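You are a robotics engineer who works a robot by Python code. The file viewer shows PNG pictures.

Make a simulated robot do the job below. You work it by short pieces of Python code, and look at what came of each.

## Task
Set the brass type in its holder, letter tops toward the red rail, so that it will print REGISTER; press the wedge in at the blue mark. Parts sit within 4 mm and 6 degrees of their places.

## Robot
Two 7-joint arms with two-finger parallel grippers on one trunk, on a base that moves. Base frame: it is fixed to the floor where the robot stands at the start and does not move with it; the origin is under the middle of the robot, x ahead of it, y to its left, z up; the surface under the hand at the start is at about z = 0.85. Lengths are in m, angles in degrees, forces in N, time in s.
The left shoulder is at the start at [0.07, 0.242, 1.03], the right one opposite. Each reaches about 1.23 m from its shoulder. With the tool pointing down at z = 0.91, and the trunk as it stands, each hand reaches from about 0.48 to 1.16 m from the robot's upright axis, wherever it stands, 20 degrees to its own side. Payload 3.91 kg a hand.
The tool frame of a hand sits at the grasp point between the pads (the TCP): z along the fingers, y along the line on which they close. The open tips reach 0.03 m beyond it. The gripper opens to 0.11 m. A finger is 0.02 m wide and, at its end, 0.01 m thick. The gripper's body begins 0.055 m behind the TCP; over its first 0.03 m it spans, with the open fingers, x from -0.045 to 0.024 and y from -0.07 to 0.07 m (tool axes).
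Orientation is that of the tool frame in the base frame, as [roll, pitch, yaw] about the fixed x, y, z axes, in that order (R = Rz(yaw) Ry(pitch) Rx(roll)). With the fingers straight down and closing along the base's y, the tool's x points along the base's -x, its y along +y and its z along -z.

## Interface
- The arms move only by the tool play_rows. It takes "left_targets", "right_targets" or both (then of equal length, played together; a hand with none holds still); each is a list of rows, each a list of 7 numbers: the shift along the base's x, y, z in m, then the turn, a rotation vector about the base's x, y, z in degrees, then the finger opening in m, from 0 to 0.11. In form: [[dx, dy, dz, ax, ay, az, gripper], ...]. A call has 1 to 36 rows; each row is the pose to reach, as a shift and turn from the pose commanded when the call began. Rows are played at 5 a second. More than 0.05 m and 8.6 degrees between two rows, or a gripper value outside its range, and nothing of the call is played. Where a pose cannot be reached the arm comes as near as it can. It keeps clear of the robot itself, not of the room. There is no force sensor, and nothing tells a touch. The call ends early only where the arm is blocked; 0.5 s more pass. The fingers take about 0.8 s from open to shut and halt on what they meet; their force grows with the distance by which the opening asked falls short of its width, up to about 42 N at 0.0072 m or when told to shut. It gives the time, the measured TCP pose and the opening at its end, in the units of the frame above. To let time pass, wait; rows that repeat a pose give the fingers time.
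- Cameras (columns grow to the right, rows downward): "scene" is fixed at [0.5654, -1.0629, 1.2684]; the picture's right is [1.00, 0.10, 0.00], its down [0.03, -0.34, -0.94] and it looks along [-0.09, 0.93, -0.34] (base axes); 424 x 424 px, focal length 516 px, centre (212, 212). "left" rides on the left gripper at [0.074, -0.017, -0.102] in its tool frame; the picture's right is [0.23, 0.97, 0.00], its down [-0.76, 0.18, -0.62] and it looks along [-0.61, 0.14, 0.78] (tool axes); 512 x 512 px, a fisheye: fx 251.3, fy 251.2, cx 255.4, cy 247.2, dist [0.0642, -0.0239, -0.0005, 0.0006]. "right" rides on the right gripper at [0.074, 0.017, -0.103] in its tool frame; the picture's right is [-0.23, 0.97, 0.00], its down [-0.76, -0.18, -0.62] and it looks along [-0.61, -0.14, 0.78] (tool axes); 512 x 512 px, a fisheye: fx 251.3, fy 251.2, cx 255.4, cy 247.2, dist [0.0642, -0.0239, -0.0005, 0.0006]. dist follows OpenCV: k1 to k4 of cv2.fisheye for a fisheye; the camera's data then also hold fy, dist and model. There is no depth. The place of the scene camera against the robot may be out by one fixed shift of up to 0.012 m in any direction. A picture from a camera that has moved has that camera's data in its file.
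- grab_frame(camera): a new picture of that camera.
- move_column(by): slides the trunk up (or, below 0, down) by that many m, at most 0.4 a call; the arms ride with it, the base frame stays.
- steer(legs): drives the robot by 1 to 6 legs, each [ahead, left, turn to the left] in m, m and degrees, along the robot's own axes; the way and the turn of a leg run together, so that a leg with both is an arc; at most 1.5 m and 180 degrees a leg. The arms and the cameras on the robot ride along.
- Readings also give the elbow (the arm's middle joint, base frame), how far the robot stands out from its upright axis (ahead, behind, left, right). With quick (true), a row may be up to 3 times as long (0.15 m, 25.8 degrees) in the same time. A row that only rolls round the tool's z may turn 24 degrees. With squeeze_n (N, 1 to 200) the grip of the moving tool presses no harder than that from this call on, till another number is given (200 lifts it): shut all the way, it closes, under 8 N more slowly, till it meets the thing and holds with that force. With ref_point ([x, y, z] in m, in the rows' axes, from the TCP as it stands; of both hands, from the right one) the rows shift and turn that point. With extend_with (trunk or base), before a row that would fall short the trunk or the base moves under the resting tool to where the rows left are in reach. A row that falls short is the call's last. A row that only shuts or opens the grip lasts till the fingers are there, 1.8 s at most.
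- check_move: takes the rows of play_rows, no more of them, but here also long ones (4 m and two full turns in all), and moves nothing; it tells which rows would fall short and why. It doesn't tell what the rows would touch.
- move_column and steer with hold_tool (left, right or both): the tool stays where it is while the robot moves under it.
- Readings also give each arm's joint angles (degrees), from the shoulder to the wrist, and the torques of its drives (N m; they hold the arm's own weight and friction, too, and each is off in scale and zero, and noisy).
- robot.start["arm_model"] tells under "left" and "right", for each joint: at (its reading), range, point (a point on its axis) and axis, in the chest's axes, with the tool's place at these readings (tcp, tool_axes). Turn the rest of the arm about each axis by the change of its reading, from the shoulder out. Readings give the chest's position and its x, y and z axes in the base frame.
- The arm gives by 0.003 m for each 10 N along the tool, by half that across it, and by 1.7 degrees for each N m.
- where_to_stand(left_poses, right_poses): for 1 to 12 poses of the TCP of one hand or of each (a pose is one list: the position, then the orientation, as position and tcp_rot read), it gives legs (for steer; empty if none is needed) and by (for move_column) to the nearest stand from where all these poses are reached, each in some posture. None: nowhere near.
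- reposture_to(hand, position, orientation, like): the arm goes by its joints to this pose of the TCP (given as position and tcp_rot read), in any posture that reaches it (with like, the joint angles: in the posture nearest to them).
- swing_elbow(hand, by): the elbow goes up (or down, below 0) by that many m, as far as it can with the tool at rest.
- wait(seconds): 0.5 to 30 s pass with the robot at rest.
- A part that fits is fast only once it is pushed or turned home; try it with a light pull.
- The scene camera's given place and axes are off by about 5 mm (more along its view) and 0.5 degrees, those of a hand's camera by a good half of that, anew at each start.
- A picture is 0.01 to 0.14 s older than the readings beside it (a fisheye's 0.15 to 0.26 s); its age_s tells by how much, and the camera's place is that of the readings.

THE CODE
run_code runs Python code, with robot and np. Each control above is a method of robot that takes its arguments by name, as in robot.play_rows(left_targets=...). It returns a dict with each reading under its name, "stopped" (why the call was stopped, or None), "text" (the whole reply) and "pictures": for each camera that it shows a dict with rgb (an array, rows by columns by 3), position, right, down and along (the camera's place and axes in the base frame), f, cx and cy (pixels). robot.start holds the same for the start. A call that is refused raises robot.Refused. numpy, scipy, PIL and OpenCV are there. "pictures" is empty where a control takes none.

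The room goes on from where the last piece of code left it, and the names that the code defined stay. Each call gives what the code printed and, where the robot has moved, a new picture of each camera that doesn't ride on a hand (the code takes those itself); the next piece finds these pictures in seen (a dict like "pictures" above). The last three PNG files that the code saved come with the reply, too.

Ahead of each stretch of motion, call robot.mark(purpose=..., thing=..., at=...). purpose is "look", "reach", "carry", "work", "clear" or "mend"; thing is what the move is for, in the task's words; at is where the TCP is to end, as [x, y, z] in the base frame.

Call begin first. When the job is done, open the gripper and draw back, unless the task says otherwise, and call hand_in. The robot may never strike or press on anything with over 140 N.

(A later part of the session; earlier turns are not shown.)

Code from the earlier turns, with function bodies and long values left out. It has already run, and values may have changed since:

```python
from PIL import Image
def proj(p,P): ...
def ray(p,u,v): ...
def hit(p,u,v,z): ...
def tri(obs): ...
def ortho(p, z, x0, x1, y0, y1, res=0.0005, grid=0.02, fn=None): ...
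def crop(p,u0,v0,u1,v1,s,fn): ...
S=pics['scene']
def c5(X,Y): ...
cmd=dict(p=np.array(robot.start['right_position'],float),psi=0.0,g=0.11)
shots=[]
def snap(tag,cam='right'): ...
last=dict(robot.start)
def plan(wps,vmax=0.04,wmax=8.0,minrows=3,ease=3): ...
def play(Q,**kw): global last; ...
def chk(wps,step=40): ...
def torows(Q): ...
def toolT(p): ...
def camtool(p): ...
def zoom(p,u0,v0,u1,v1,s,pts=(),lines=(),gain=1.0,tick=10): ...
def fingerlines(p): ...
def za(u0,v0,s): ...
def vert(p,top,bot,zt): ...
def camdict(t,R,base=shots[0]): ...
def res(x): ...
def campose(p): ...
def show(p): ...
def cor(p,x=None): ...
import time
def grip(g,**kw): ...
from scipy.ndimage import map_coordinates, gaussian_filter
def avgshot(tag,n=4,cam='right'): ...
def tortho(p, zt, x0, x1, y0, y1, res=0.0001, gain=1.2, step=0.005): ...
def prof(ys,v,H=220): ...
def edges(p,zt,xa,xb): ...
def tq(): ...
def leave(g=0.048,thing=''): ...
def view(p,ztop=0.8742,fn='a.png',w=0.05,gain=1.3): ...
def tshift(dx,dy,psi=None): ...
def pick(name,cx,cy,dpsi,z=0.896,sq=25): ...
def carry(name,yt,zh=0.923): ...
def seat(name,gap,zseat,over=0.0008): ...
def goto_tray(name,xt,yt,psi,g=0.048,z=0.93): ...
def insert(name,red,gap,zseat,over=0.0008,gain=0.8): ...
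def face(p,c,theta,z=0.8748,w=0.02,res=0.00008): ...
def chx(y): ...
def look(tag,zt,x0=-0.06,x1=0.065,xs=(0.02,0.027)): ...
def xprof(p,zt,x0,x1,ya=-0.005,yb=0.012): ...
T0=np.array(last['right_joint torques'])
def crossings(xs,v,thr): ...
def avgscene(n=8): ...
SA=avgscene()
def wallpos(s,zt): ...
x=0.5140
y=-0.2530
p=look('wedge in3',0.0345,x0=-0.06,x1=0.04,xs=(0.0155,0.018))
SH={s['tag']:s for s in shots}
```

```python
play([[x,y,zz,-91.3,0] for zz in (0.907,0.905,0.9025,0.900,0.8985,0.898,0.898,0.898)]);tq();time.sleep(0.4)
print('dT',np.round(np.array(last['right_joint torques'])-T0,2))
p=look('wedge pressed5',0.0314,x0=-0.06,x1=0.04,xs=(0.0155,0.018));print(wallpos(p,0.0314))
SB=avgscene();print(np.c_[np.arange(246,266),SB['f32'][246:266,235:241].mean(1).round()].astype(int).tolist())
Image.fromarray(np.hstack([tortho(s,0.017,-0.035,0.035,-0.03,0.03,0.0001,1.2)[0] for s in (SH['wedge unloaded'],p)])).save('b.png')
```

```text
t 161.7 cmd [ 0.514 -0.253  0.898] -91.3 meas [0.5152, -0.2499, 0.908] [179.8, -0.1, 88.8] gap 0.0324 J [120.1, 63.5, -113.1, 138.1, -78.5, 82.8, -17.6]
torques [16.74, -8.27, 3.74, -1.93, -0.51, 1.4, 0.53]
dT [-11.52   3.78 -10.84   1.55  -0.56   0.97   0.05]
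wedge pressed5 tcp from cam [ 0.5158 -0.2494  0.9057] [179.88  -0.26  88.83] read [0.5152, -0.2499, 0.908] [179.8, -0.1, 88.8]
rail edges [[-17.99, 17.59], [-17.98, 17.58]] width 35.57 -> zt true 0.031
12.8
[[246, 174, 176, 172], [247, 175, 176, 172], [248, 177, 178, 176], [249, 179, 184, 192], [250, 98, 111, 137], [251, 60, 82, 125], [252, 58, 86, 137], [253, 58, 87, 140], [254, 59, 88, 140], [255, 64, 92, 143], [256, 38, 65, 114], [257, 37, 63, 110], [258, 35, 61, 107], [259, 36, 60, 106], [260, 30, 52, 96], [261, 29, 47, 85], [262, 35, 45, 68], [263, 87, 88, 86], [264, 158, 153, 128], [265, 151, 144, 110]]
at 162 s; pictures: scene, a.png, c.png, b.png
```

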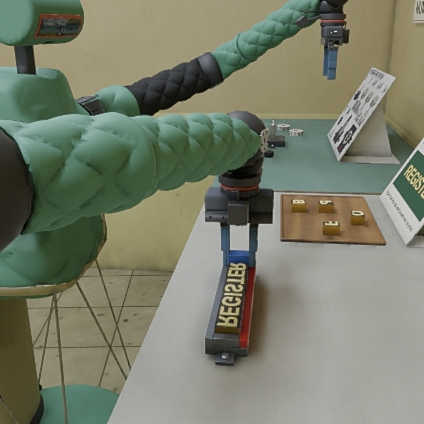

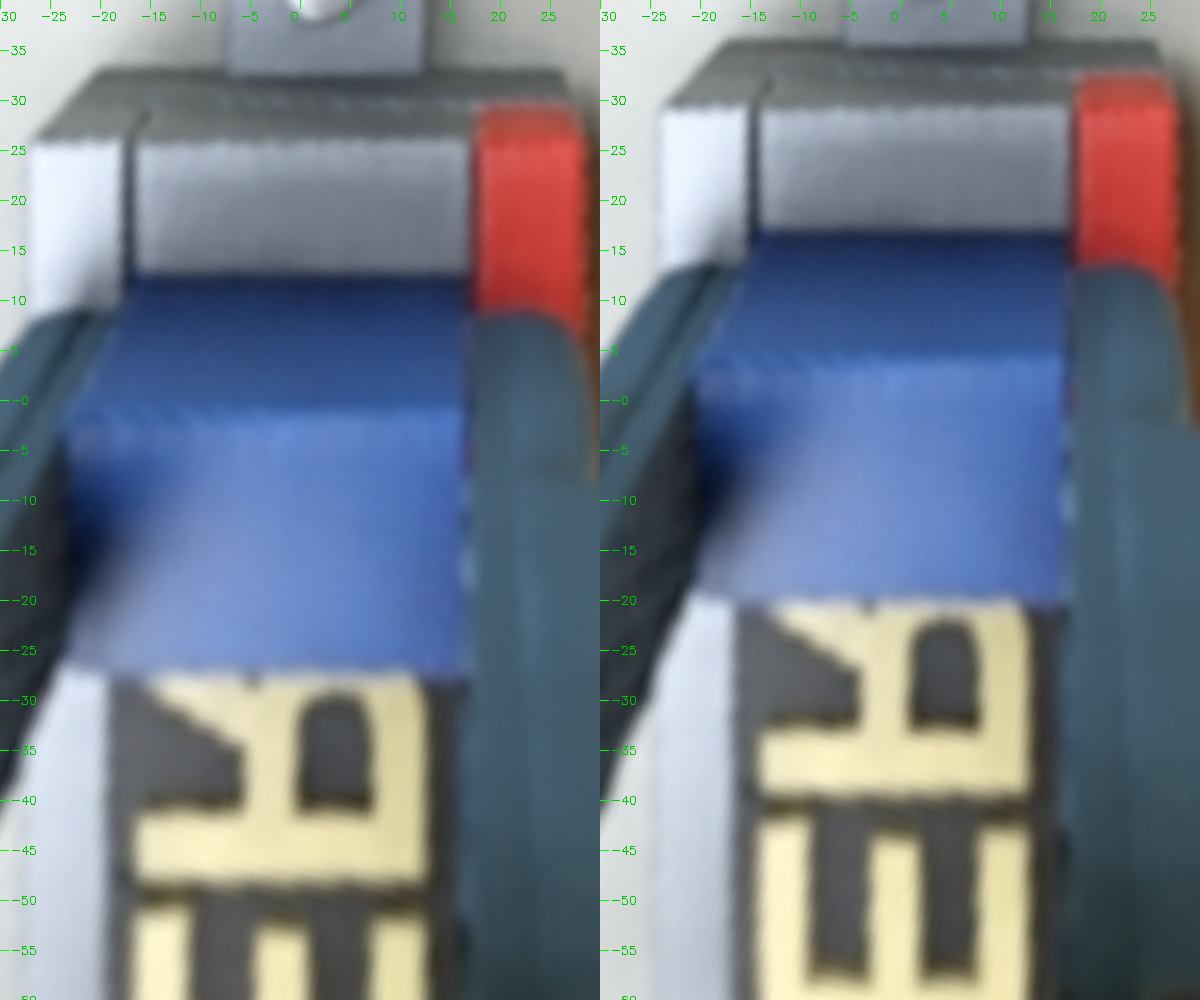

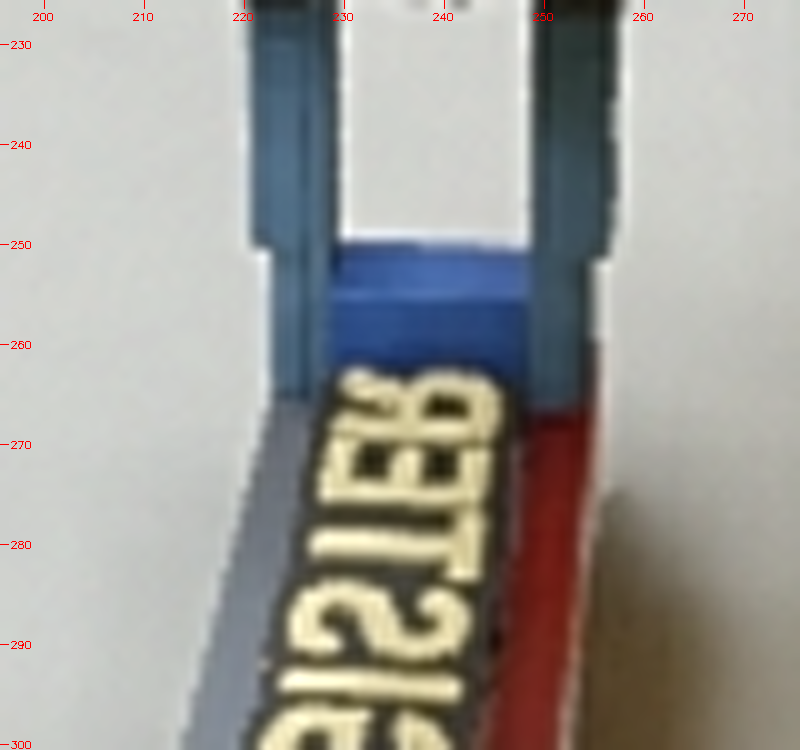

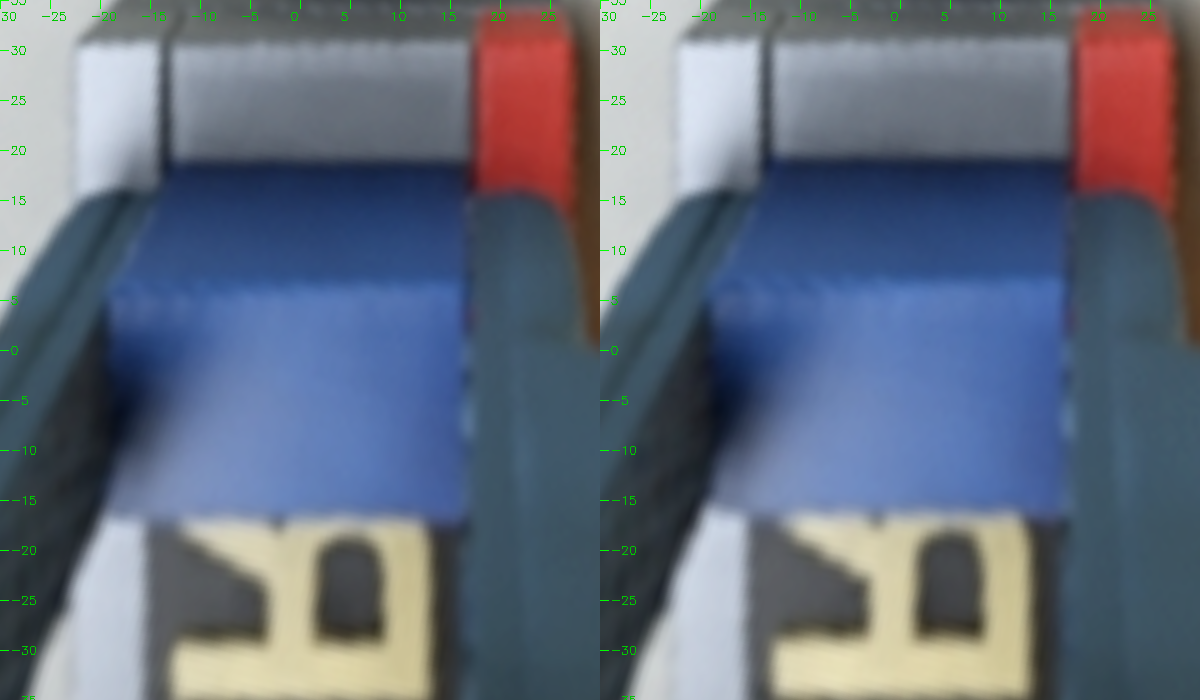

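```python
play([[0.5143,yy,zz,-91.3,0] for yy,zz in ((-0.2522,0.901),(-0.2512,0.904),(-0.2508,0.905))])
grip(0.044)
robot.mark(purpose='work',thing='wedge',at=[0.5145,-0.249,0.928])
play([[0.5144,-0.2505,zz,-91.3,g] for zz,g in ((0.911,.044),(0.921,.044),(0.931,.044),(0.936,.044),(0.937,.04))])
grip(0.0);tq();time.sleep(0.3)
T1=np.array(last['right_joint torques'])
p=look('above wedge',0.063,x0=-0.06,x1=0.04,xs=(0.0155,0.018))
SC=avgscene();print(np.c_[np.arange(246,266),SC['f32'][246:266,230:232].mean(1).round()].astype(int).tolist())
```

```text
t 162.7 cmd [ 0.5143 -0.2508  0.905 ] -91.3 meas [0.5153, -0.2499, 0.908] [180.0, -0.2, 88.9] gap 0.0324 J [120.1, 63.4, -112.9, 138.1, -78.4, 82.9, -17.4]
t 163.2 cmd [ 0.5143 -0.2508  0.905 ] -91.3 meas [0.5144, -0.2504, 0.9064] [180.0, -0.2, 88.9] gap 0.044 J [119.9, 63.4, -113.0, 138.2, -78.5, 82.8, -17.4]
t 164.8 cmd [ 0.5144 -0.2505  0.937 ] -91.3 meas [0.5152, -0.2498, 0.9374] [180.0, -0.2, 88.9] gap 0.0403 J [122.2, 63.2, -111.5, 137.5, -75.2, 84.7, -17.9]
t 165.6 cmd [ 0.5144 -0.2505  0.937 ] -91.3 meas [0.5152, -0.2495, 0.9373] [-179.9, -0.1, 88.9] gap 0.0 J [122.2, 63.2, -111.5, 137.5, -75.2, 84.7, -17.8]
torques [29.14, -12.34, 15.09, -5.53, -0.17, 0.1, 0.58]
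above wedge tcp from cam [ 0.5148 -0.2502  0.9359] [-179.74   -0.21   88.78] read [0.5152, -0.2495, 0.9373] [-179.9, -0.1, 88.9]
rail edges [[-18.83, 17.29], [-18.85, 17.21]] width 36.09 -> zt true 0.0601
[[246, 174, 176, 172], [247, 175, 176, 172], [248, 176, 178, 178], [249, 171, 177, 185], [250, 105, 118, 143], [251, 77, 98, 136], [252, 76, 101, 145], [253, 72, 99, 147], [254, 76, 103, 152], [255, 57, 83, 130], [256, 40, 64, 109], [257, 42, 65, 109], [258, 40, 63, 107], [259, 40, 64, 108], [260, 38, 62, 106], [261, 31, 49, 86], [262, 63, 71, 89], [263, 154, 152, 145], [264, 165, 160, 137], [265, 119, 113, 90]]
at 166 s; pictures: scene, a.png, c.png
```

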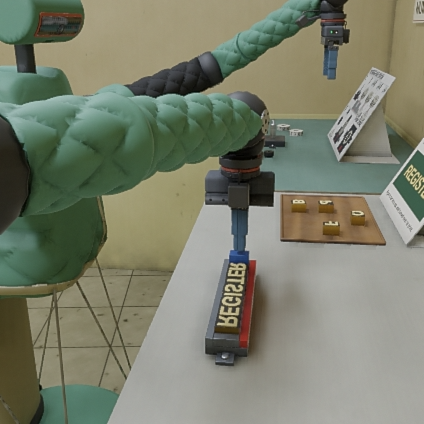

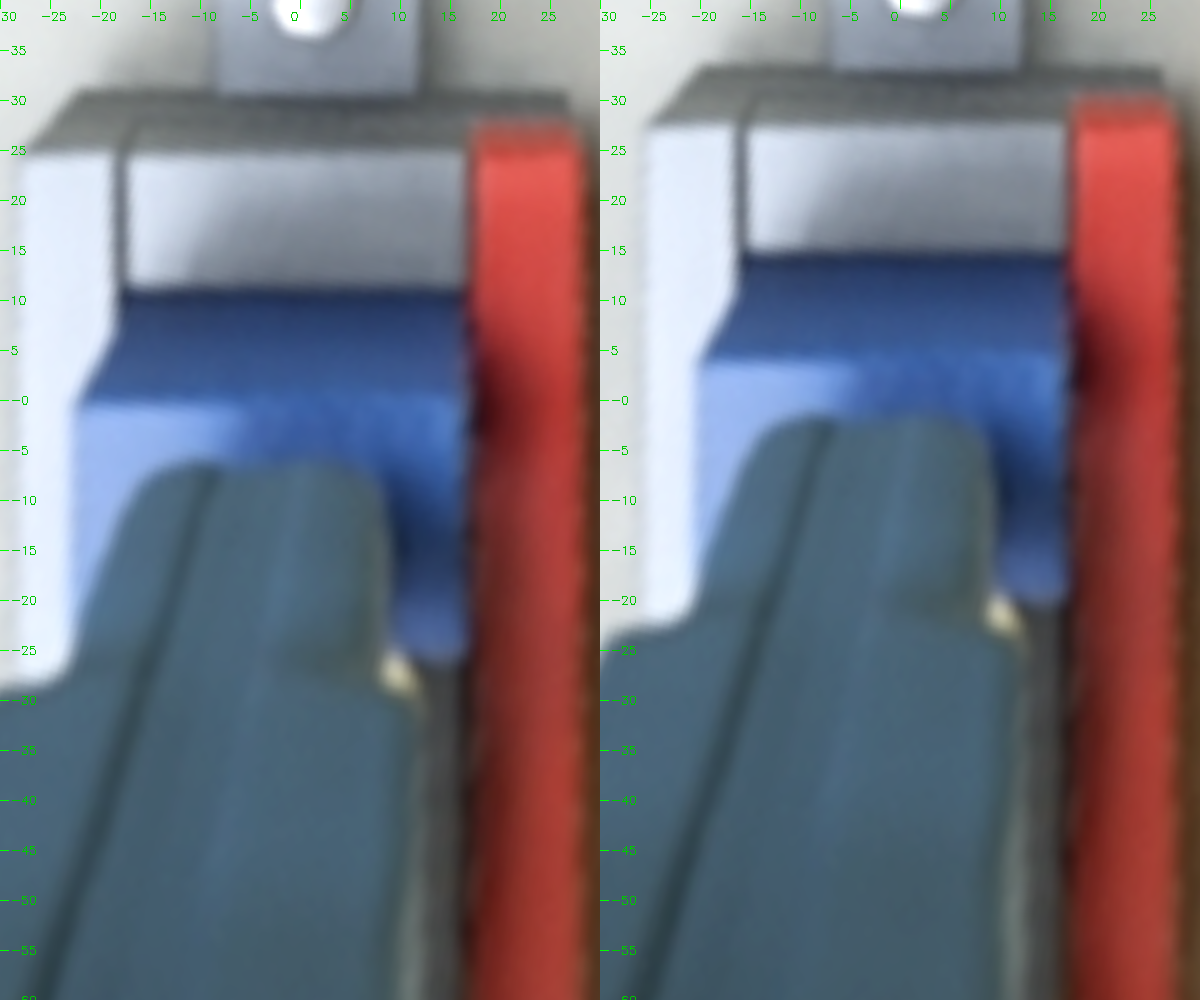

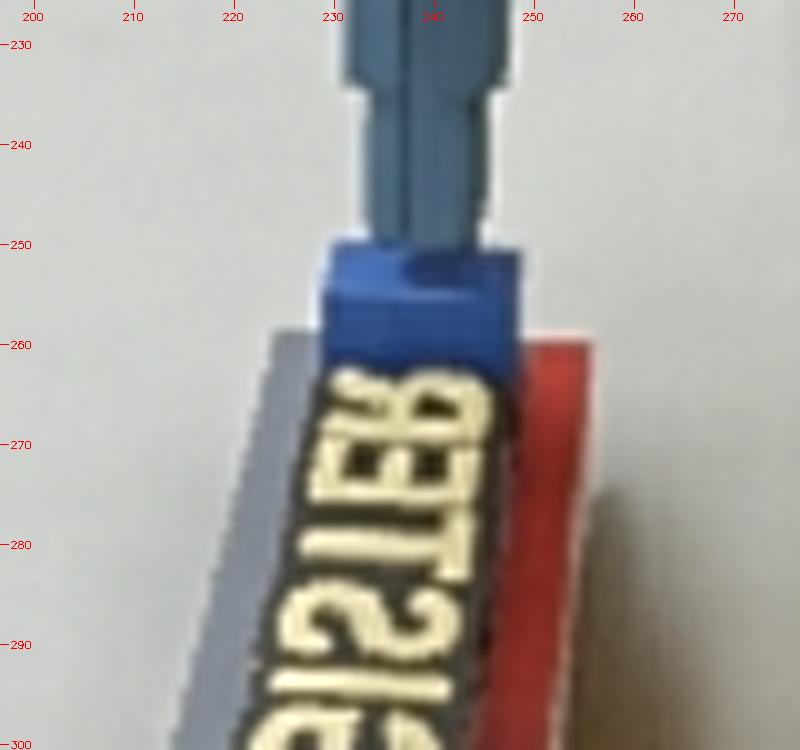

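```python
x=0.5144;y=-0.2505
play([[x,y,zz,-91.3,0] for zz in (0.933,0.929,0.925,0.921,0.917,0.913,0.9095,0.907,0.907,0.907,0.907)]);tq();time.sleep(0.4)
print('dT',np.round(np.array(last['right_joint torques'])-T1,2))
p=look('top press',0.054,x0=-0.06,x1=0.04,xs=(0.0155,0.018))
SD=avgscene();print(np.c_[np.arange(246,266),SD['f32'][246:266,230:232].mean(1).round()].astype(int).tolist())
```

```text
t 167.9 cmd [ 0.5144 -0.2505  0.907 ] -91.3 meas [0.5133, -0.2483, 0.9299] [180.0, 0.0, 88.9] gap 0.0 J [120.8, 63.2, -111.4, 137.5, -76.5, 84.4, -17.7]
torques [2.73, -14.89, -5.95, 0.71, -0.83, -0.83, 0.4]
dT [-26.41  -2.55 -21.04   6.24  -0.66  -0.93  -0.18]
top press tcp from cam [ 0.5141 -0.2483  0.9297] [179.93   0.    88.88] read [0.5133, -0.2483, 0.9299] [180.0, 0.0, 88.9]
rail edges [[-16.79, 18.82], [-16.83, 18.9]] width 35.67 -> zt true 0.0531
[[246, 176, 180, 178], [247, 177, 180, 178], [248, 179, 182, 182], [249, 173, 179, 186], [250, 101, 111, 130], [251, 70, 86, 116], [252, 68, 88, 126], [253, 62, 84, 128], [254, 66, 91, 138], [255, 58, 84, 133], [256, 40, 66, 113], [257, 40, 66, 112], [258, 39, 64, 110], [259, 39, 64, 110], [260, 36, 60, 105], [261, 30, 48, 86], [262, 61, 69, 87], [263, 148, 146, 139], [264, 160, 154, 131], [265, 118, 112, 88]]
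at 168 s; pictures: scene, a.png, c.png
```

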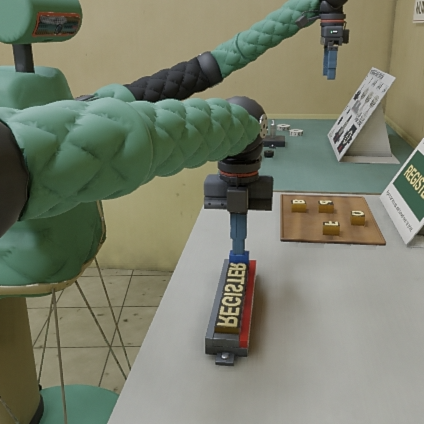

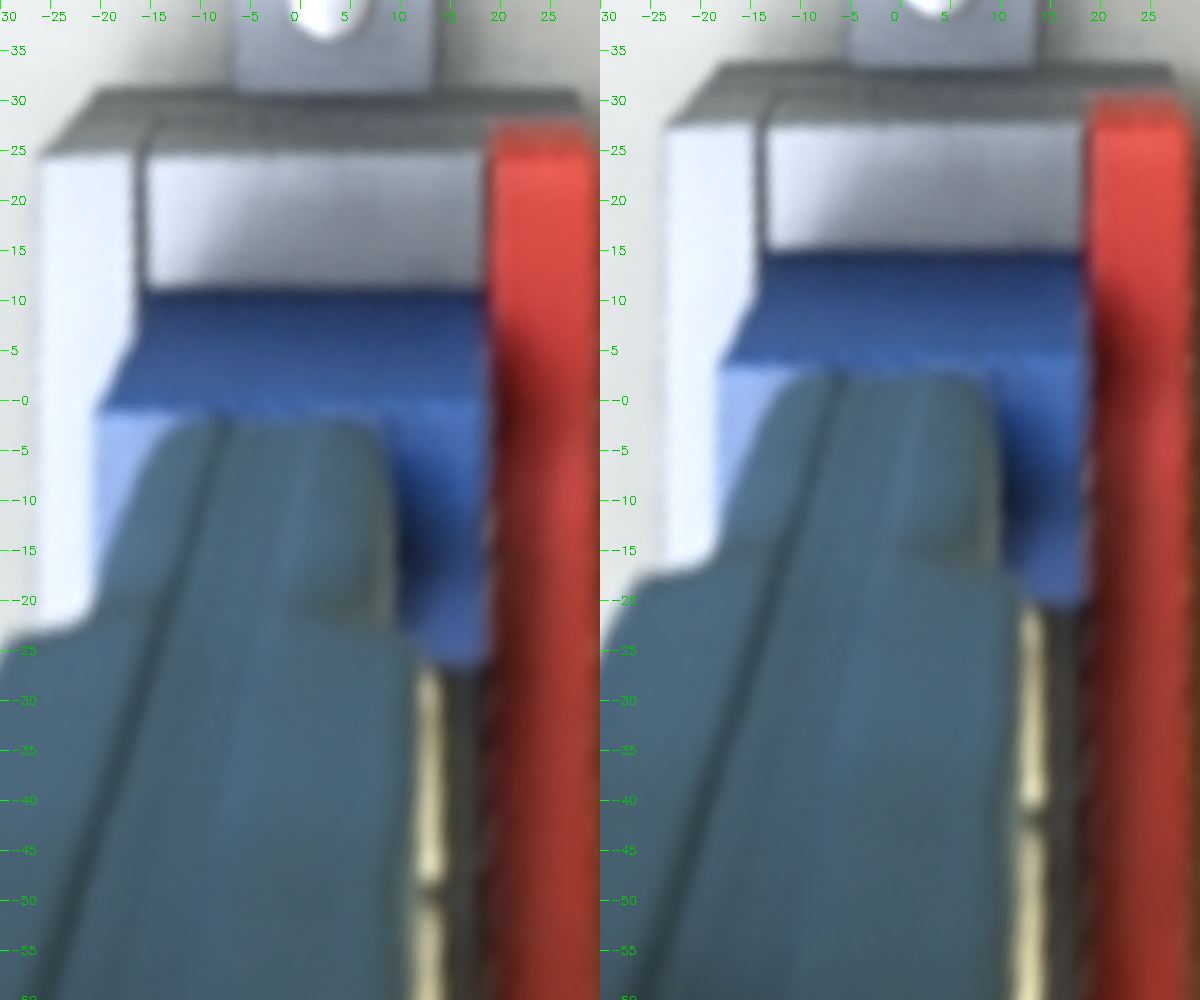

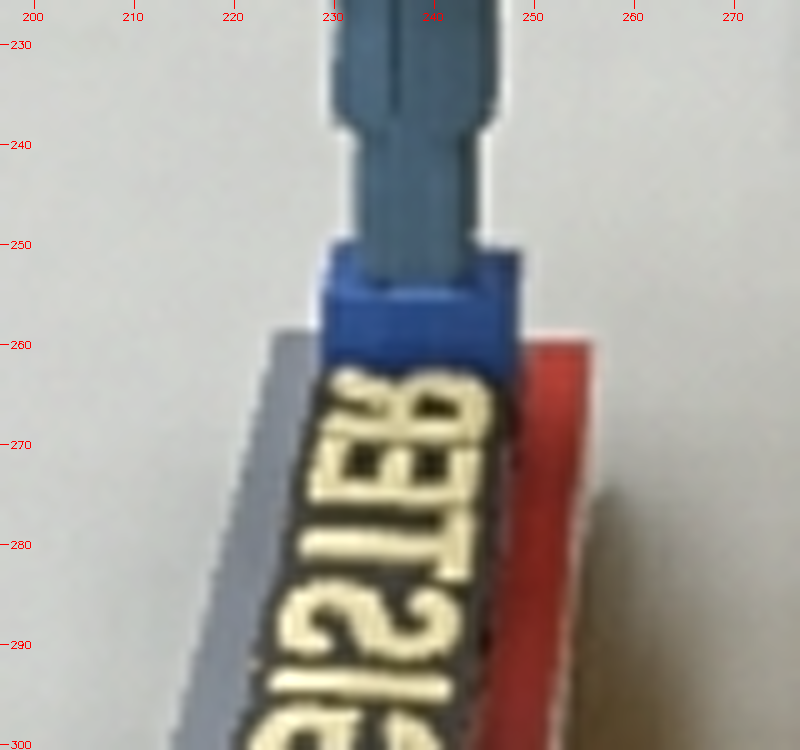

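```python
x=0.5147
play([[x,y,zz,-91.3,g] for zz,g in ((0.912,0),(0.919,0),(0.926,0),(0.932,0),(0.935,0.01))])
grip(0.040)
play([[x,-0.251,zz,-91.3,0.040] for zz in (0.931,0.925,0.919,0.915,0.914)])
grip(0.0,squeeze_n=3);tq()
play([[x,-0.251,0.914,-91.3,0]]*2);time.sleep(0.3)
T2=np.array(last['right_joint torques'])
p=look('light grip',0.040,x0=-0.06,x1=0.04,xs=(0.0155,0.018));print(wallpos(p,0.040))
SE=avgscene();print(np.c_[np.arange(246,258),SE['f32'][246:258,235:241].mean(1).round()].astype(int).tolist())
```

```text
t 169.5 cmd [ 0.5147 -0.2505  0.935 ] -91.3 meas [0.5153, -0.2497, 0.9357] [-180.0, -0.1, 88.7] gap 0.0102 J [122.1, 63.2, -111.6, 137.5, -75.3, 84.6, -17.8]
t 170.3 cmd [ 0.5147 -0.2505  0.935 ] -91.3 meas [0.5154, -0.2494, 0.9359] [-180.0, -0.1, 88.7] gap 0.0402 J [122.1, 63.1, -111.6, 137.5, -75.2, 84.7, -17.8]
t 171.5 cmd [ 0.5147 -0.251   0.914 ] -91.3 meas [0.5152, -0.2518, 0.9155] [-179.9, 0.0, 88.8] gap 0.0402 J [120.2, 63.4, -112.4, 138.1, -77.7, 83.6, -17.4]
t 172.2 cmd [ 0.5147 -0.251   0.914 ] -91.3 meas [0.5154, -0.252, 0.9156] [-179.7, 0.1, 88.8] gap 0.0333 J [120.2, 63.4, -112.3, 138.0, -77.6, 83.7, -17.4]
torques [28.01, -11.47, 12.71, -3.85, 0.0, 0.15, 0.62]
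t 172.7 cmd [ 0.5147 -0.251   0.914 ] -91.3 meas [0.5152, -0.2521, 0.9156] [-179.7, 0.1, 88.8] gap 0.0333 J [120.2, 63.4, -112.3, 138.0, -77.6, 83.7, -17.4]
light grip tcp from cam [ 0.5151 -0.2516  0.9147] [-1.7969e+02  3.0000e-02  8.8880e+01] read [0.5152, -0.2521, 0.9156] [-179.7, 0.1, 88.8]
rail edges [[-17.52, 18.2], [-17.5, 18.21]] width 35.71 -> zt true 0.039
13.71
[[246, 175, 176, 172], [247, 175, 176, 172], [248, 177, 179, 176], [249, 177, 182, 189], [250, 115, 127, 150], [251, 66, 86, 128], [252, 62, 88, 139], [253, 62, 90, 143], [254, 63, 92, 144], [255, 69, 98, 148], [256, 40, 67, 116], [257, 39, 65, 112]]
at 173 s; pictures: scene, a.png, c.png
```

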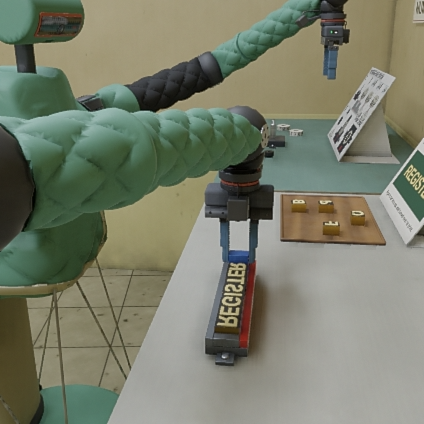

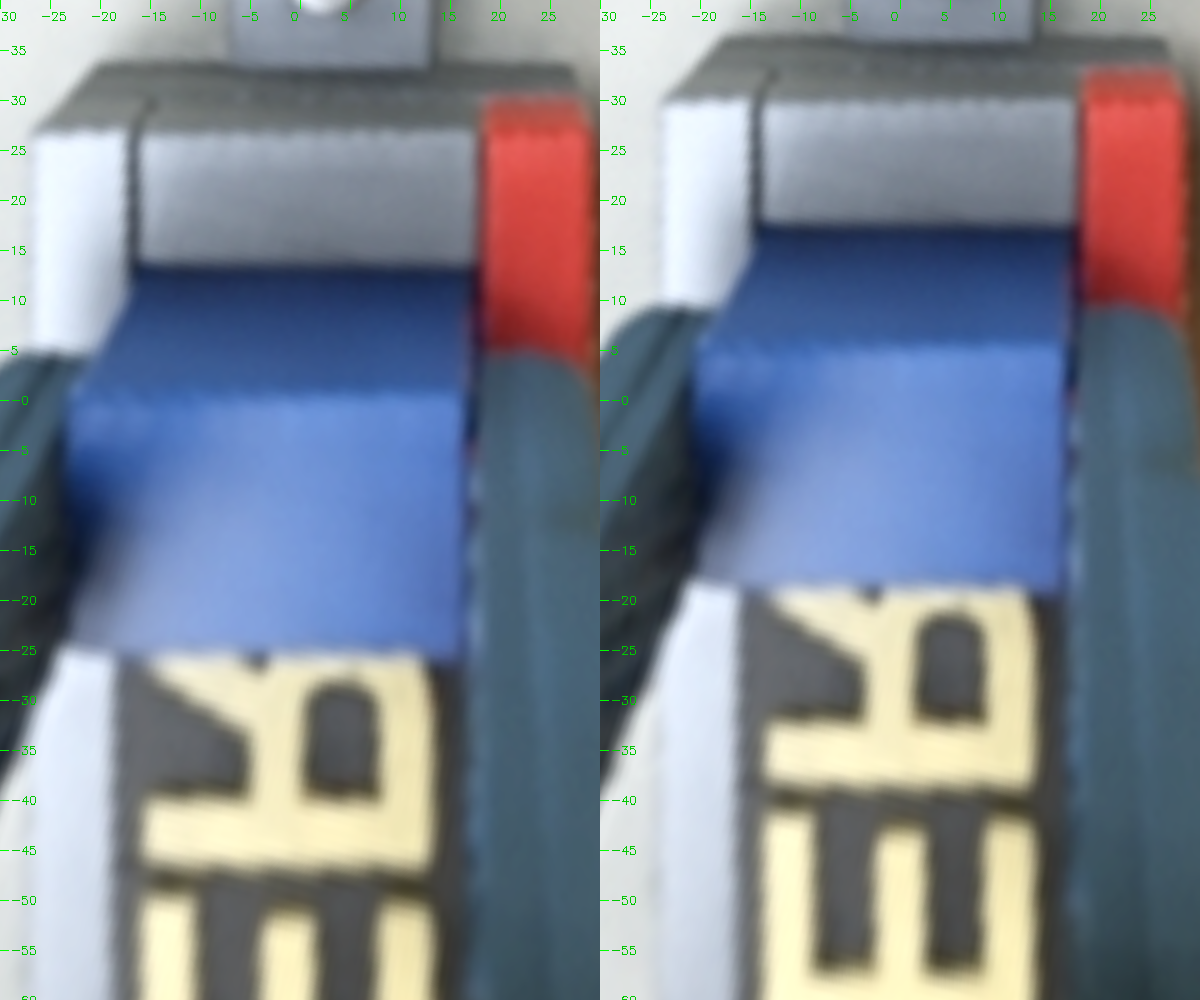

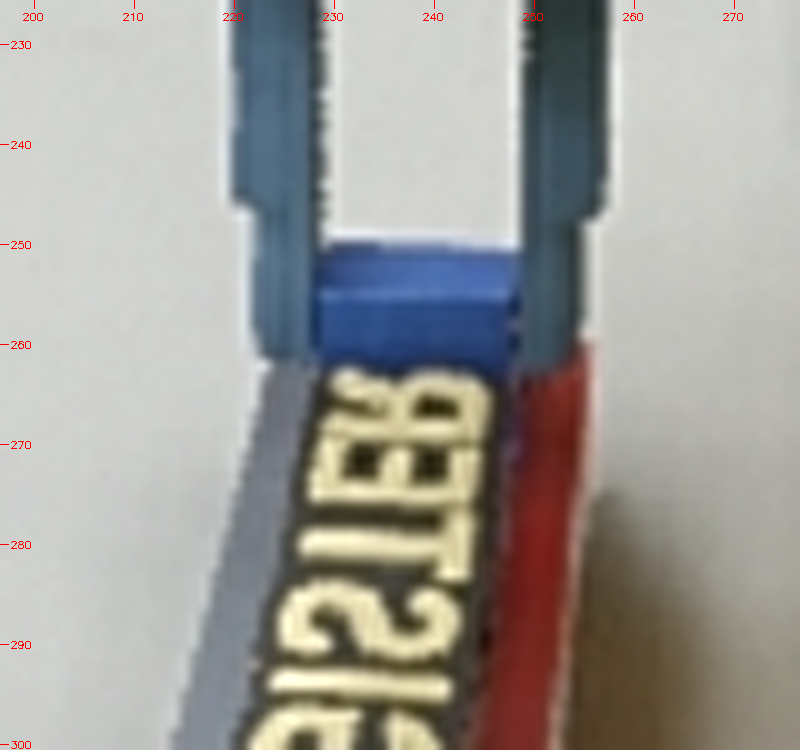

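```python
play([[x,-0.251,0.914,-91.3,0]]*2+[[x,-0.2507,zz,-91.3,0] for zz in (0.9155,0.917,0.9185,0.920,0.9205,0.9205,0.9205)],squeeze_n=1);tq();time.sleep(0.3)
pp=p
p=look('pull 1N',0.046,x0=-0.06,x1=0.04,xs=(0.0155,0.018));print(wallpos(p,0.046))
SF=avgscene();print(np.c_[np.arange(242,258),SF['f32'][242:258,235:241].mean(1).round()].astype(int).tolist())
Image.fromarray(np.hstack([tortho(s,0.017,-0.035,0.035,-0.03,0.03,0.0001,1.2)[0] for s in (pp,p)])).save('b.png')
```

```text
t 174.6 cmd [ 0.5147 -0.2507  0.9205] -91.3 meas [0.5143, -0.2483, 0.921] [-179.7, 0.1, 88.8] gap 0.0333 J [120.4, 63.2, -111.9, 137.9, -77.0, 84.0, -17.3]
torques [28.08, -12.51, 14.06, -4.41, -0.02, 0.03, 0.53]
pull 1N tcp from cam [ 0.5137 -0.2495  0.9196] [-1.7963e+02 -3.0000e-02  8.8840e+01] read [0.5143, -0.2483, 0.921] [-179.7, 0.1, 88.8]
rail edges [[-17.75, 18.02], [-17.75, 18.02]] width 35.77 -> zt true 0.0447
11.81
[[242, 174, 175, 172], [243, 174, 176, 172], [244, 175, 176, 173], [245, 179, 180, 179], [246, 178, 184, 194], [247, 84, 98, 127], [248, 60, 81, 126], [249, 62, 87, 137], [250, 62, 89, 139], [251, 64, 92, 141], [252, 49, 77, 126], [253, 46, 74, 122], [254, 44, 72, 119], [255, 45, 72, 119], [256, 39, 66, 113], [257, 39, 65, 111]]
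at 175 s; pictures: scene, a.png, c.png, b.png
```

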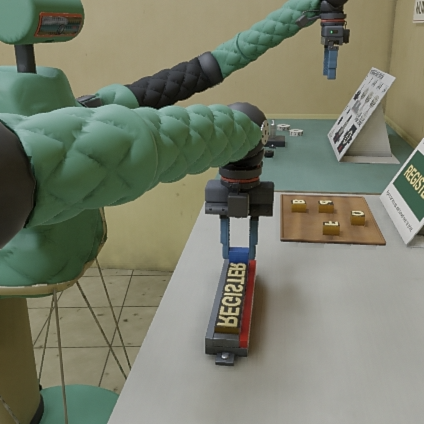

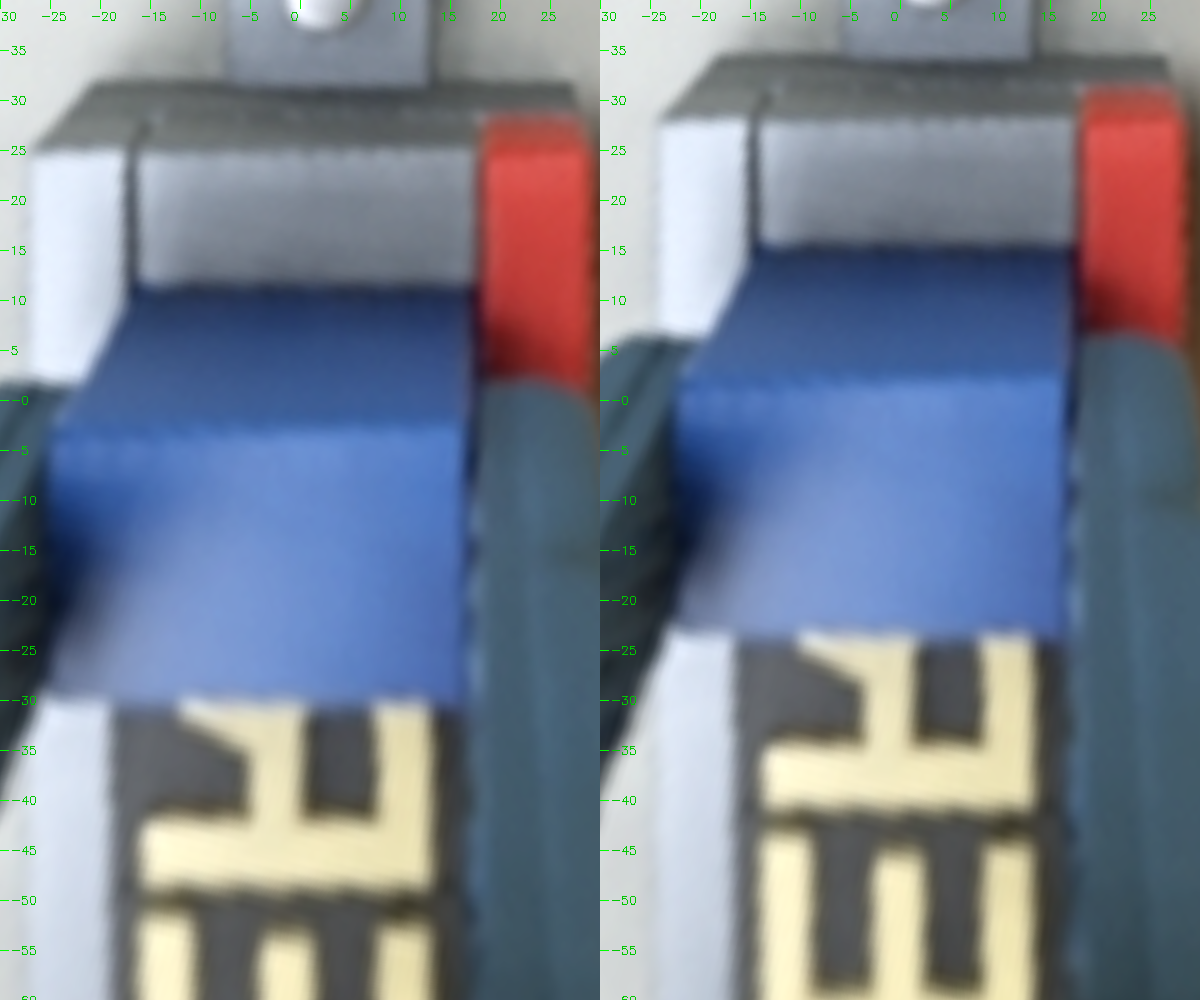

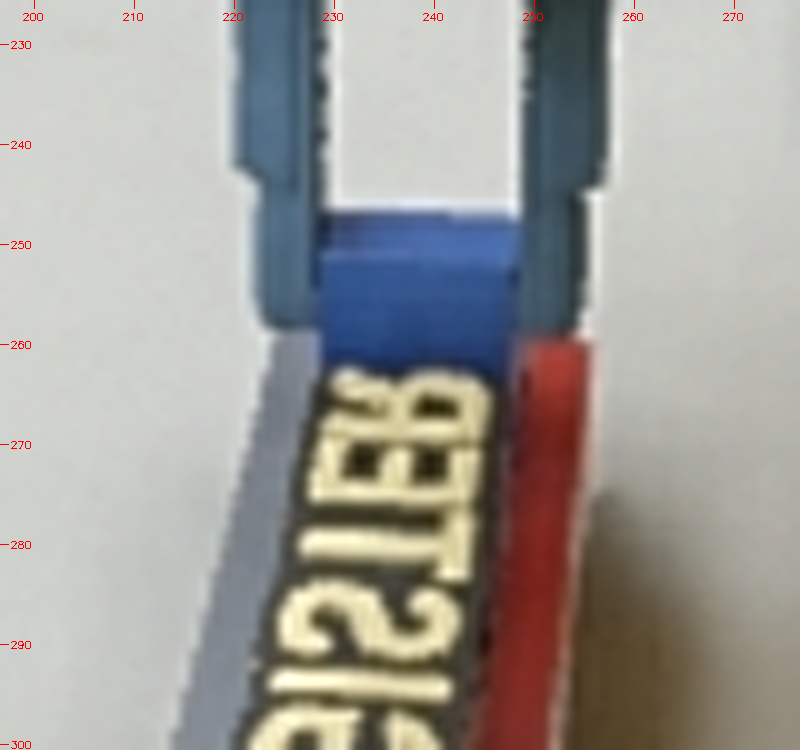

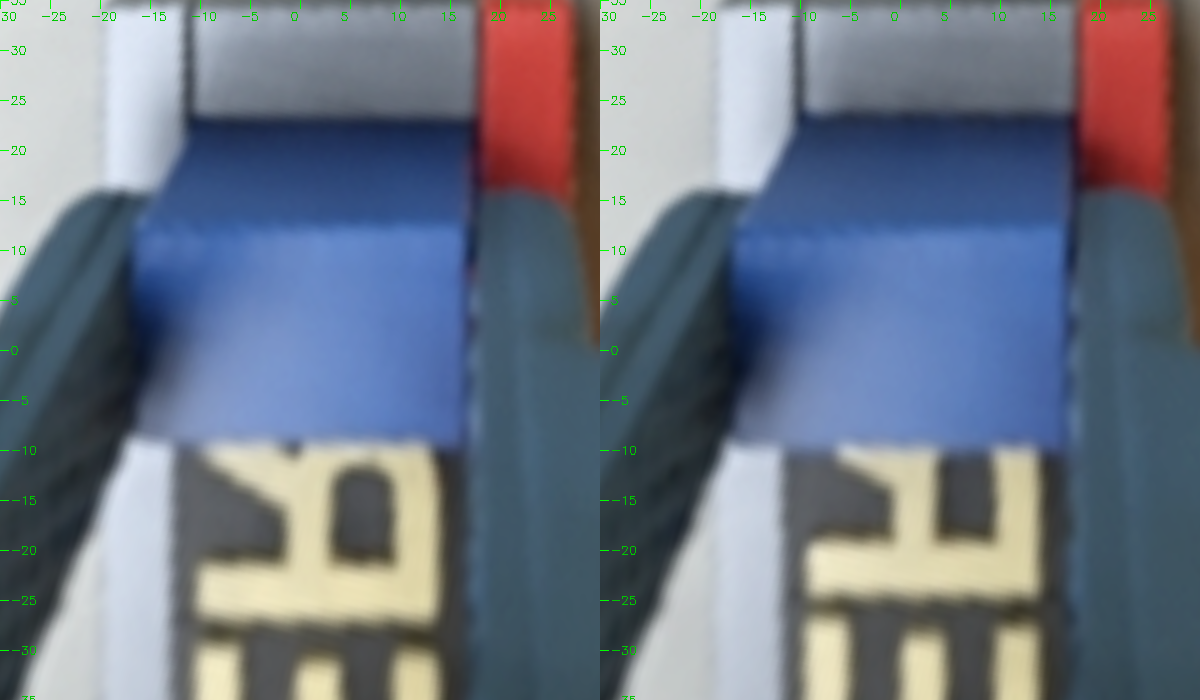

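```python
def state(tag,zt,scene=False):
    p=avgshot(tag);e=np.array(edges(p,zt,0.0165,0.0225))*1000
    xs,v=xprof(p,0.017,-0.02,0.0,0.008,0.013);g=np.gradient(gaussian_filter(v[:,0],3));far=xs[g.argmin()]*1000
    print(tag,'cmd',np.round(cmd['p'],4),'read',last['right_position'],'edges',np.round(e,2),'zt',round((0.0997+zt)*35.45/(e[1]-e[0])-0.0997,4),'wall',wallpos(p,zt),'far',round(far,1),'dT',np.round(np.array(last['right_joint torques'])-T0,1)[:4])
    return p
robot.mark(purpose='mend',thing='wedge',at=[0.5143,-0.252,0.915])
x=0.5143
play([[0.5147,-0.2507,0.9205,-91.3,0]]+[[x,yy,zz,-91.3,0] for yy,zz in ((-0.2512,0.925),(-0.2516,0.932),(-0.2518,0.938),(-0.2518,0.939),(-0.252,0.936),(-0.2525,0.929),(-0.2528,0.922),(-0.253,0.9175),(-0.253,0.9165),(-0.253,0.9165),(-0.253,0.9165))],squeeze_n=30)
time.sleep(0.3);p=state('a4 free',0.042)
y=-0.253
play([[x,y,zz,-91.3,0] for zz in (0.915,0.9135,0.9135,0.9135,0.9135)]);time.sleep(0.3);p2=state('a4 touch',0.040)
Image.fromarray(np.hstack([tortho(s,0.017,-0.035,0.035,-0.03,0.03,0.0001,1.2)[0] for s in (p,p2)])).save('b.png')
```

```text
t 177.1 cmd [ 0.5143 -0.253   0.9165] -91.3 meas [0.5149, -0.2517, 0.9187] [-179.9, -0.1, 88.8] gap 0.0322 J [120.8, 63.6, -112.4, 138.0, -77.2, 83.7, -17.7]
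a4 free cmd [ 0.5143 -0.253   0.9165] read [0.5149, -0.2517, 0.9187] edges [-17.73  17.82] zt 0.0416 wall 14.35 far -9.7 dT [-2.7  1.1 -1.3 -1. ]
t 178.2 cmd [ 0.5143 -0.253   0.9135] -91.3 meas [0.5145, -0.2506, 0.9149] [179.9, -0.3, 88.7] gap 0.0322 J [120.5, 63.6, -112.4, 138.1, -77.7, 83.4, -17.5]
a4 touch cmd [ 0.5143 -0.253   0.9135] read [0.5145, -0.2506, 0.9149] edges [-18.25  17.5 ] zt 0.0388 wall 13.08 far -9.8 dT [-3.3 -0.5 -3.1  0.8]
at 178 s; pictures: scene, b.png
```

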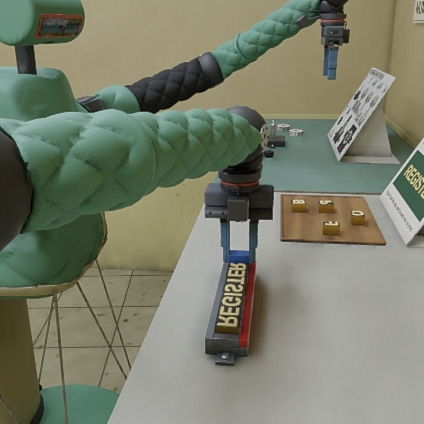

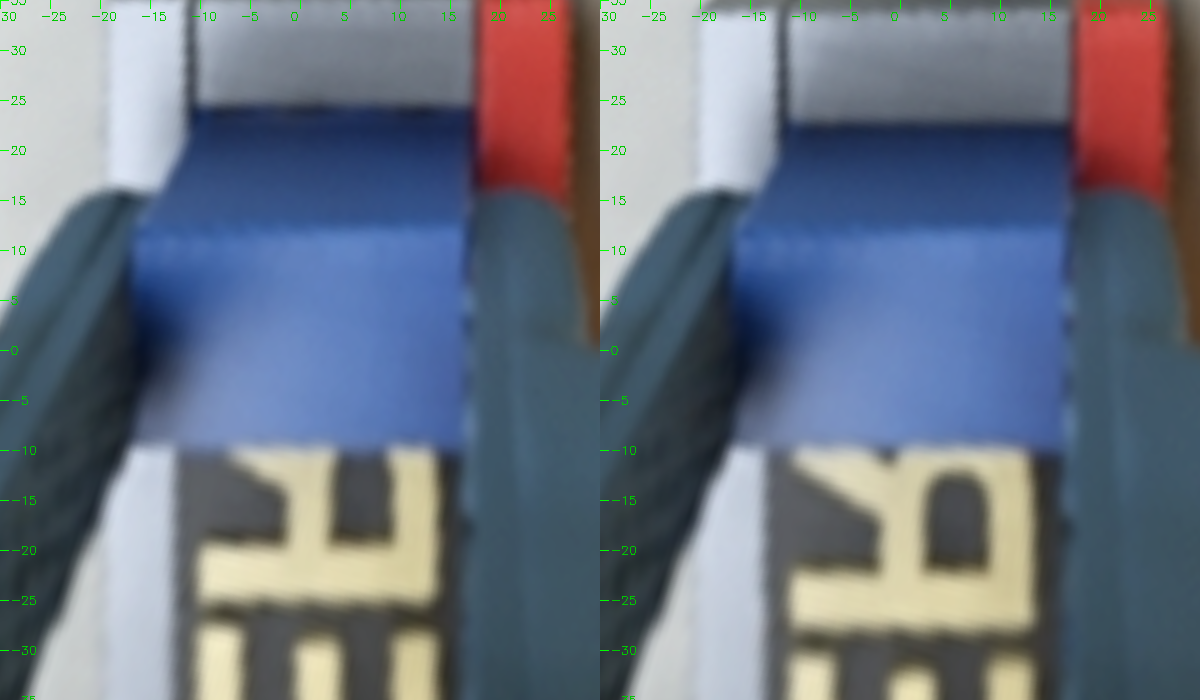

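```python
robot.mark(purpose='work',thing='wedge',at=[0.5145,-0.251,0.919])
play([[0.5145,-0.252,0.9135,-91.3,0]]*2)
grip(0.037);time.sleep(0.3);p0=state('a4 open',0.040)
grip(0.0,squeeze_n=1)
play([[0.5145,-0.252,0.9135,-91.3,0]]*2);time.sleep(0.3);p1=state('a4 1N',0.040)
play([[0.5145,-0.252,zz,-91.3,0] for zz in (0.915,0.9165,0.918,0.9185,0.9185,0.9185)]);time.sleep(0.3);p2=state('a4 pull1',0.044)
Image.fromarray(np.hstack([tortho(s,0.017,-0.035,0.035,-0.025,0.025,0.0001,1.2)[0] for s in (p0,p1,p2)])).save('b.png')
SF=avgscene();print(np.c_[np.arange(244,258),SF['f32'][244:258,235:241].mean(1).round()].astype(int).tolist())
```

```text
t 178.8 cmd [ 0.5145 -0.252   0.9135] -91.3 meas [0.5145, -0.2505, 0.9149] [179.9, -0.3, 88.7] gap 0.0322 J [120.5, 63.5, -112.3, 138.1, -77.7, 83.4, -17.4]
t 179.5 cmd [ 0.5145 -0.252   0.9135] -91.3 meas [0.5136, -0.2501, 0.915] [179.9, -0.1, 88.8] gap 0.0383 J [120.4, 63.4, -112.4, 138.1, -77.7, 83.5, -17.3]
a4 open cmd [ 0.5145 -0.252   0.9135] read [0.5136, -0.2501, 0.915] edges [-17.53  18.6 ] zt 0.0374 wall 12.23 far -11.0 dT [ 0.5 -0.5  0.3 -0.8]
t 180.5 cmd [ 0.5145 -0.252   0.9135] -91.3 meas [0.5138, -0.2504, 0.9147] [-180.0, 0.0, 88.8] gap 0.0334 J [120.4, 63.4, -112.4, 138.1, -77.7, 83.6, -17.3]
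t 181.2 cmd [ 0.5145 -0.252   0.9135] -91.3 meas [0.5138, -0.2502, 0.9147] [-179.8, 0.0, 88.8] gap 0.0334 J [120.4, 63.3, -112.4, 138.1, -77.7, 83.6, -17.3]
a4 1N cmd [ 0.5145 -0.252   0.9135] read [0.5138, -0.2502, 0.9147] edges [-17.87  18.3 ] zt 0.0372 wall 12.39 far -10.8 dT [-1.  -0.3 -0.8 -0.4]
t 182.7 cmd [ 0.5145 -0.252   0.9185] -91.3 meas [0.5139, -0.2501, 0.9196] [-179.8, -0.1, 88.8] gap 0.0334 J [120.6, 63.4, -112.0, 137.9, -77.1, 84.1, -17.5]
a4 pull1 cmd [ 0.5145 -0.252   0.9185] read [0.5139, -0.2501, 0.9196] edges [-17.75  17.99] zt 0.0428 wall 13.09 far -10.6 dT [-1.3 -0.1 -0.2 -2.8]
[[244, 175, 176, 172], [245, 177, 178, 176], [246, 178, 182, 187], [247, 125, 134, 154], [248, 67, 84, 122], [249, 61, 85, 132], [250, 62, 88, 138], [251, 62, 90, 140], [252, 65, 93, 143], [253, 45, 72, 120], [254, 42, 68, 114], [255, 44, 70, 115], [256, 39, 64, 108], [257, 37, 62, 106]]
at 183 s; pictures: scene, b.png
```

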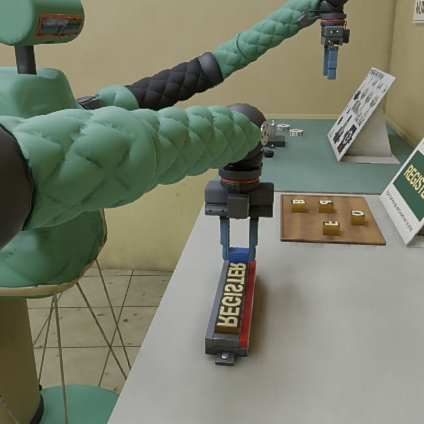

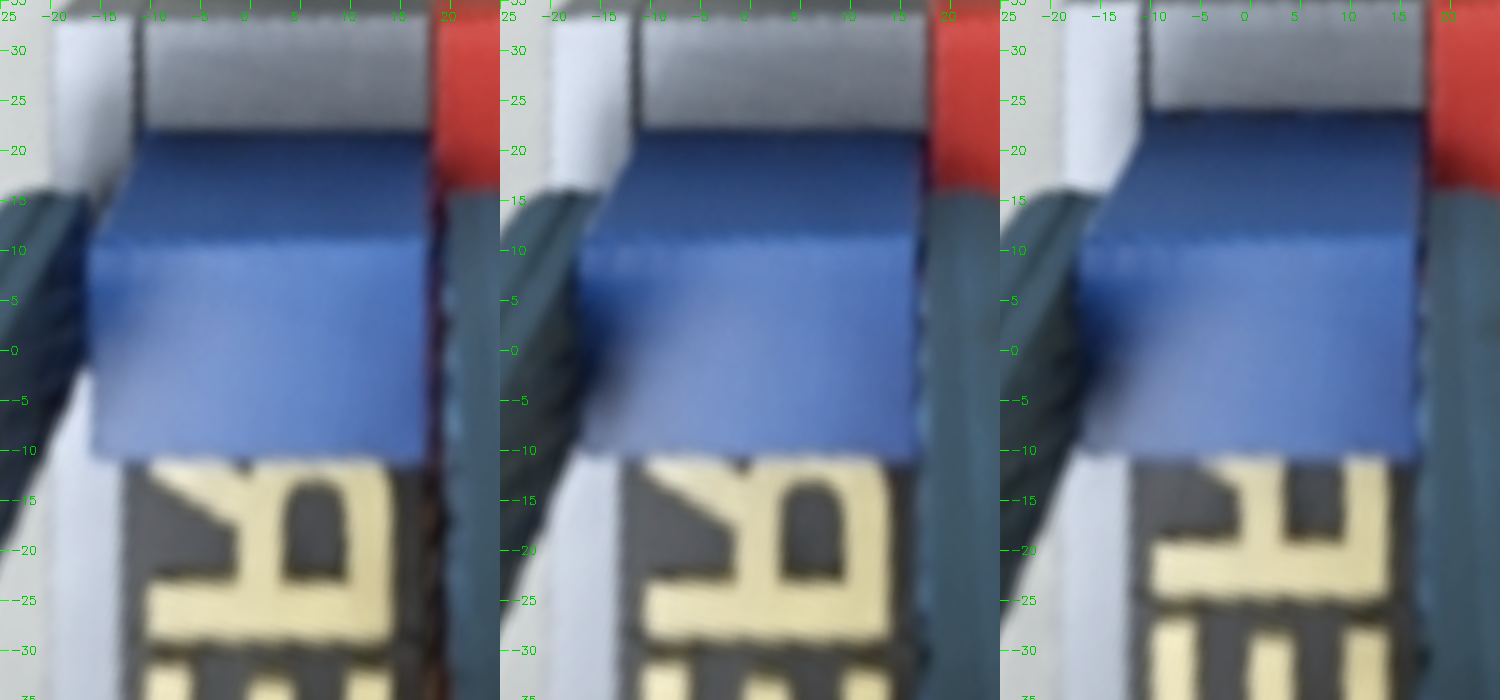

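```python
play([[0.5143,-0.2525,zz,-91.3,0] for zz in (0.9165,0.9145,0.9125,0.911,0.9105,0.9105,0.9105)]);time.sleep(0.3);p3=state('a4 down1N',0.037)
print(last['right_finger_gap'])
Image.fromarray(np.hstack([tortho(s,z_,-0.045,0.03,-0.03,0.025,0.0001,1.2)[0] for s,z_ in ((p0,0.038),(p3,0.0355))])).save('b.png')
SF=avgscene();print(np.c_[np.arange(246,258),SF['f32'][246:258,235:241].mean(1).round(),SB['f32'][246:258,235:241].mean(1).round()].astype(int).tolist())
Image.fromarray(np.hstack([zoom(SB,220,240,260,275,16,tick=2),zoom(SF,220,240,260,275,16,tick=2)])).save('c.png')
```

```text
t 184.2 cmd [ 0.5143 -0.2525  0.9105] -91.3 meas [0.5144, -0.2503, 0.9125] [-179.7, -0.1, 88.7] gap 0.0334 J [120.6, 63.3, -113.1, 138.0, -77.9, 83.2, -17.4]
a4 down1N cmd [ 0.5143 -0.2525  0.9105] read [0.5144, -0.2503, 0.9125] edges [-18.24  17.52] zt 0.0358 wall 13.6 far -11.5 dT [-2.9 -1.  -2.4 -0.4]
0.0334
[[246, 175, 176, 172, 174, 176, 172], [247, 175, 176, 172, 175, 176, 172], [248, 177, 179, 177, 177, 178, 176], [249, 179, 184, 192, 179, 184, 192], [250, 99, 112, 139, 98, 111, 137], [251, 62, 84, 127, 60, 82, 125], [252, 61, 88, 139, 58, 86, 137], [253, 60, 89, 142, 58, 87, 140], [254, 61, 90, 142, 59, 88, 140], [255, 64, 92, 143, 64, 92, 143], [256, 38, 66, 114, 38, 65, 114], [257, 37, 63, 111, 37, 63, 110]]
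at 184 s; pictures: scene, b.png, c.png
```

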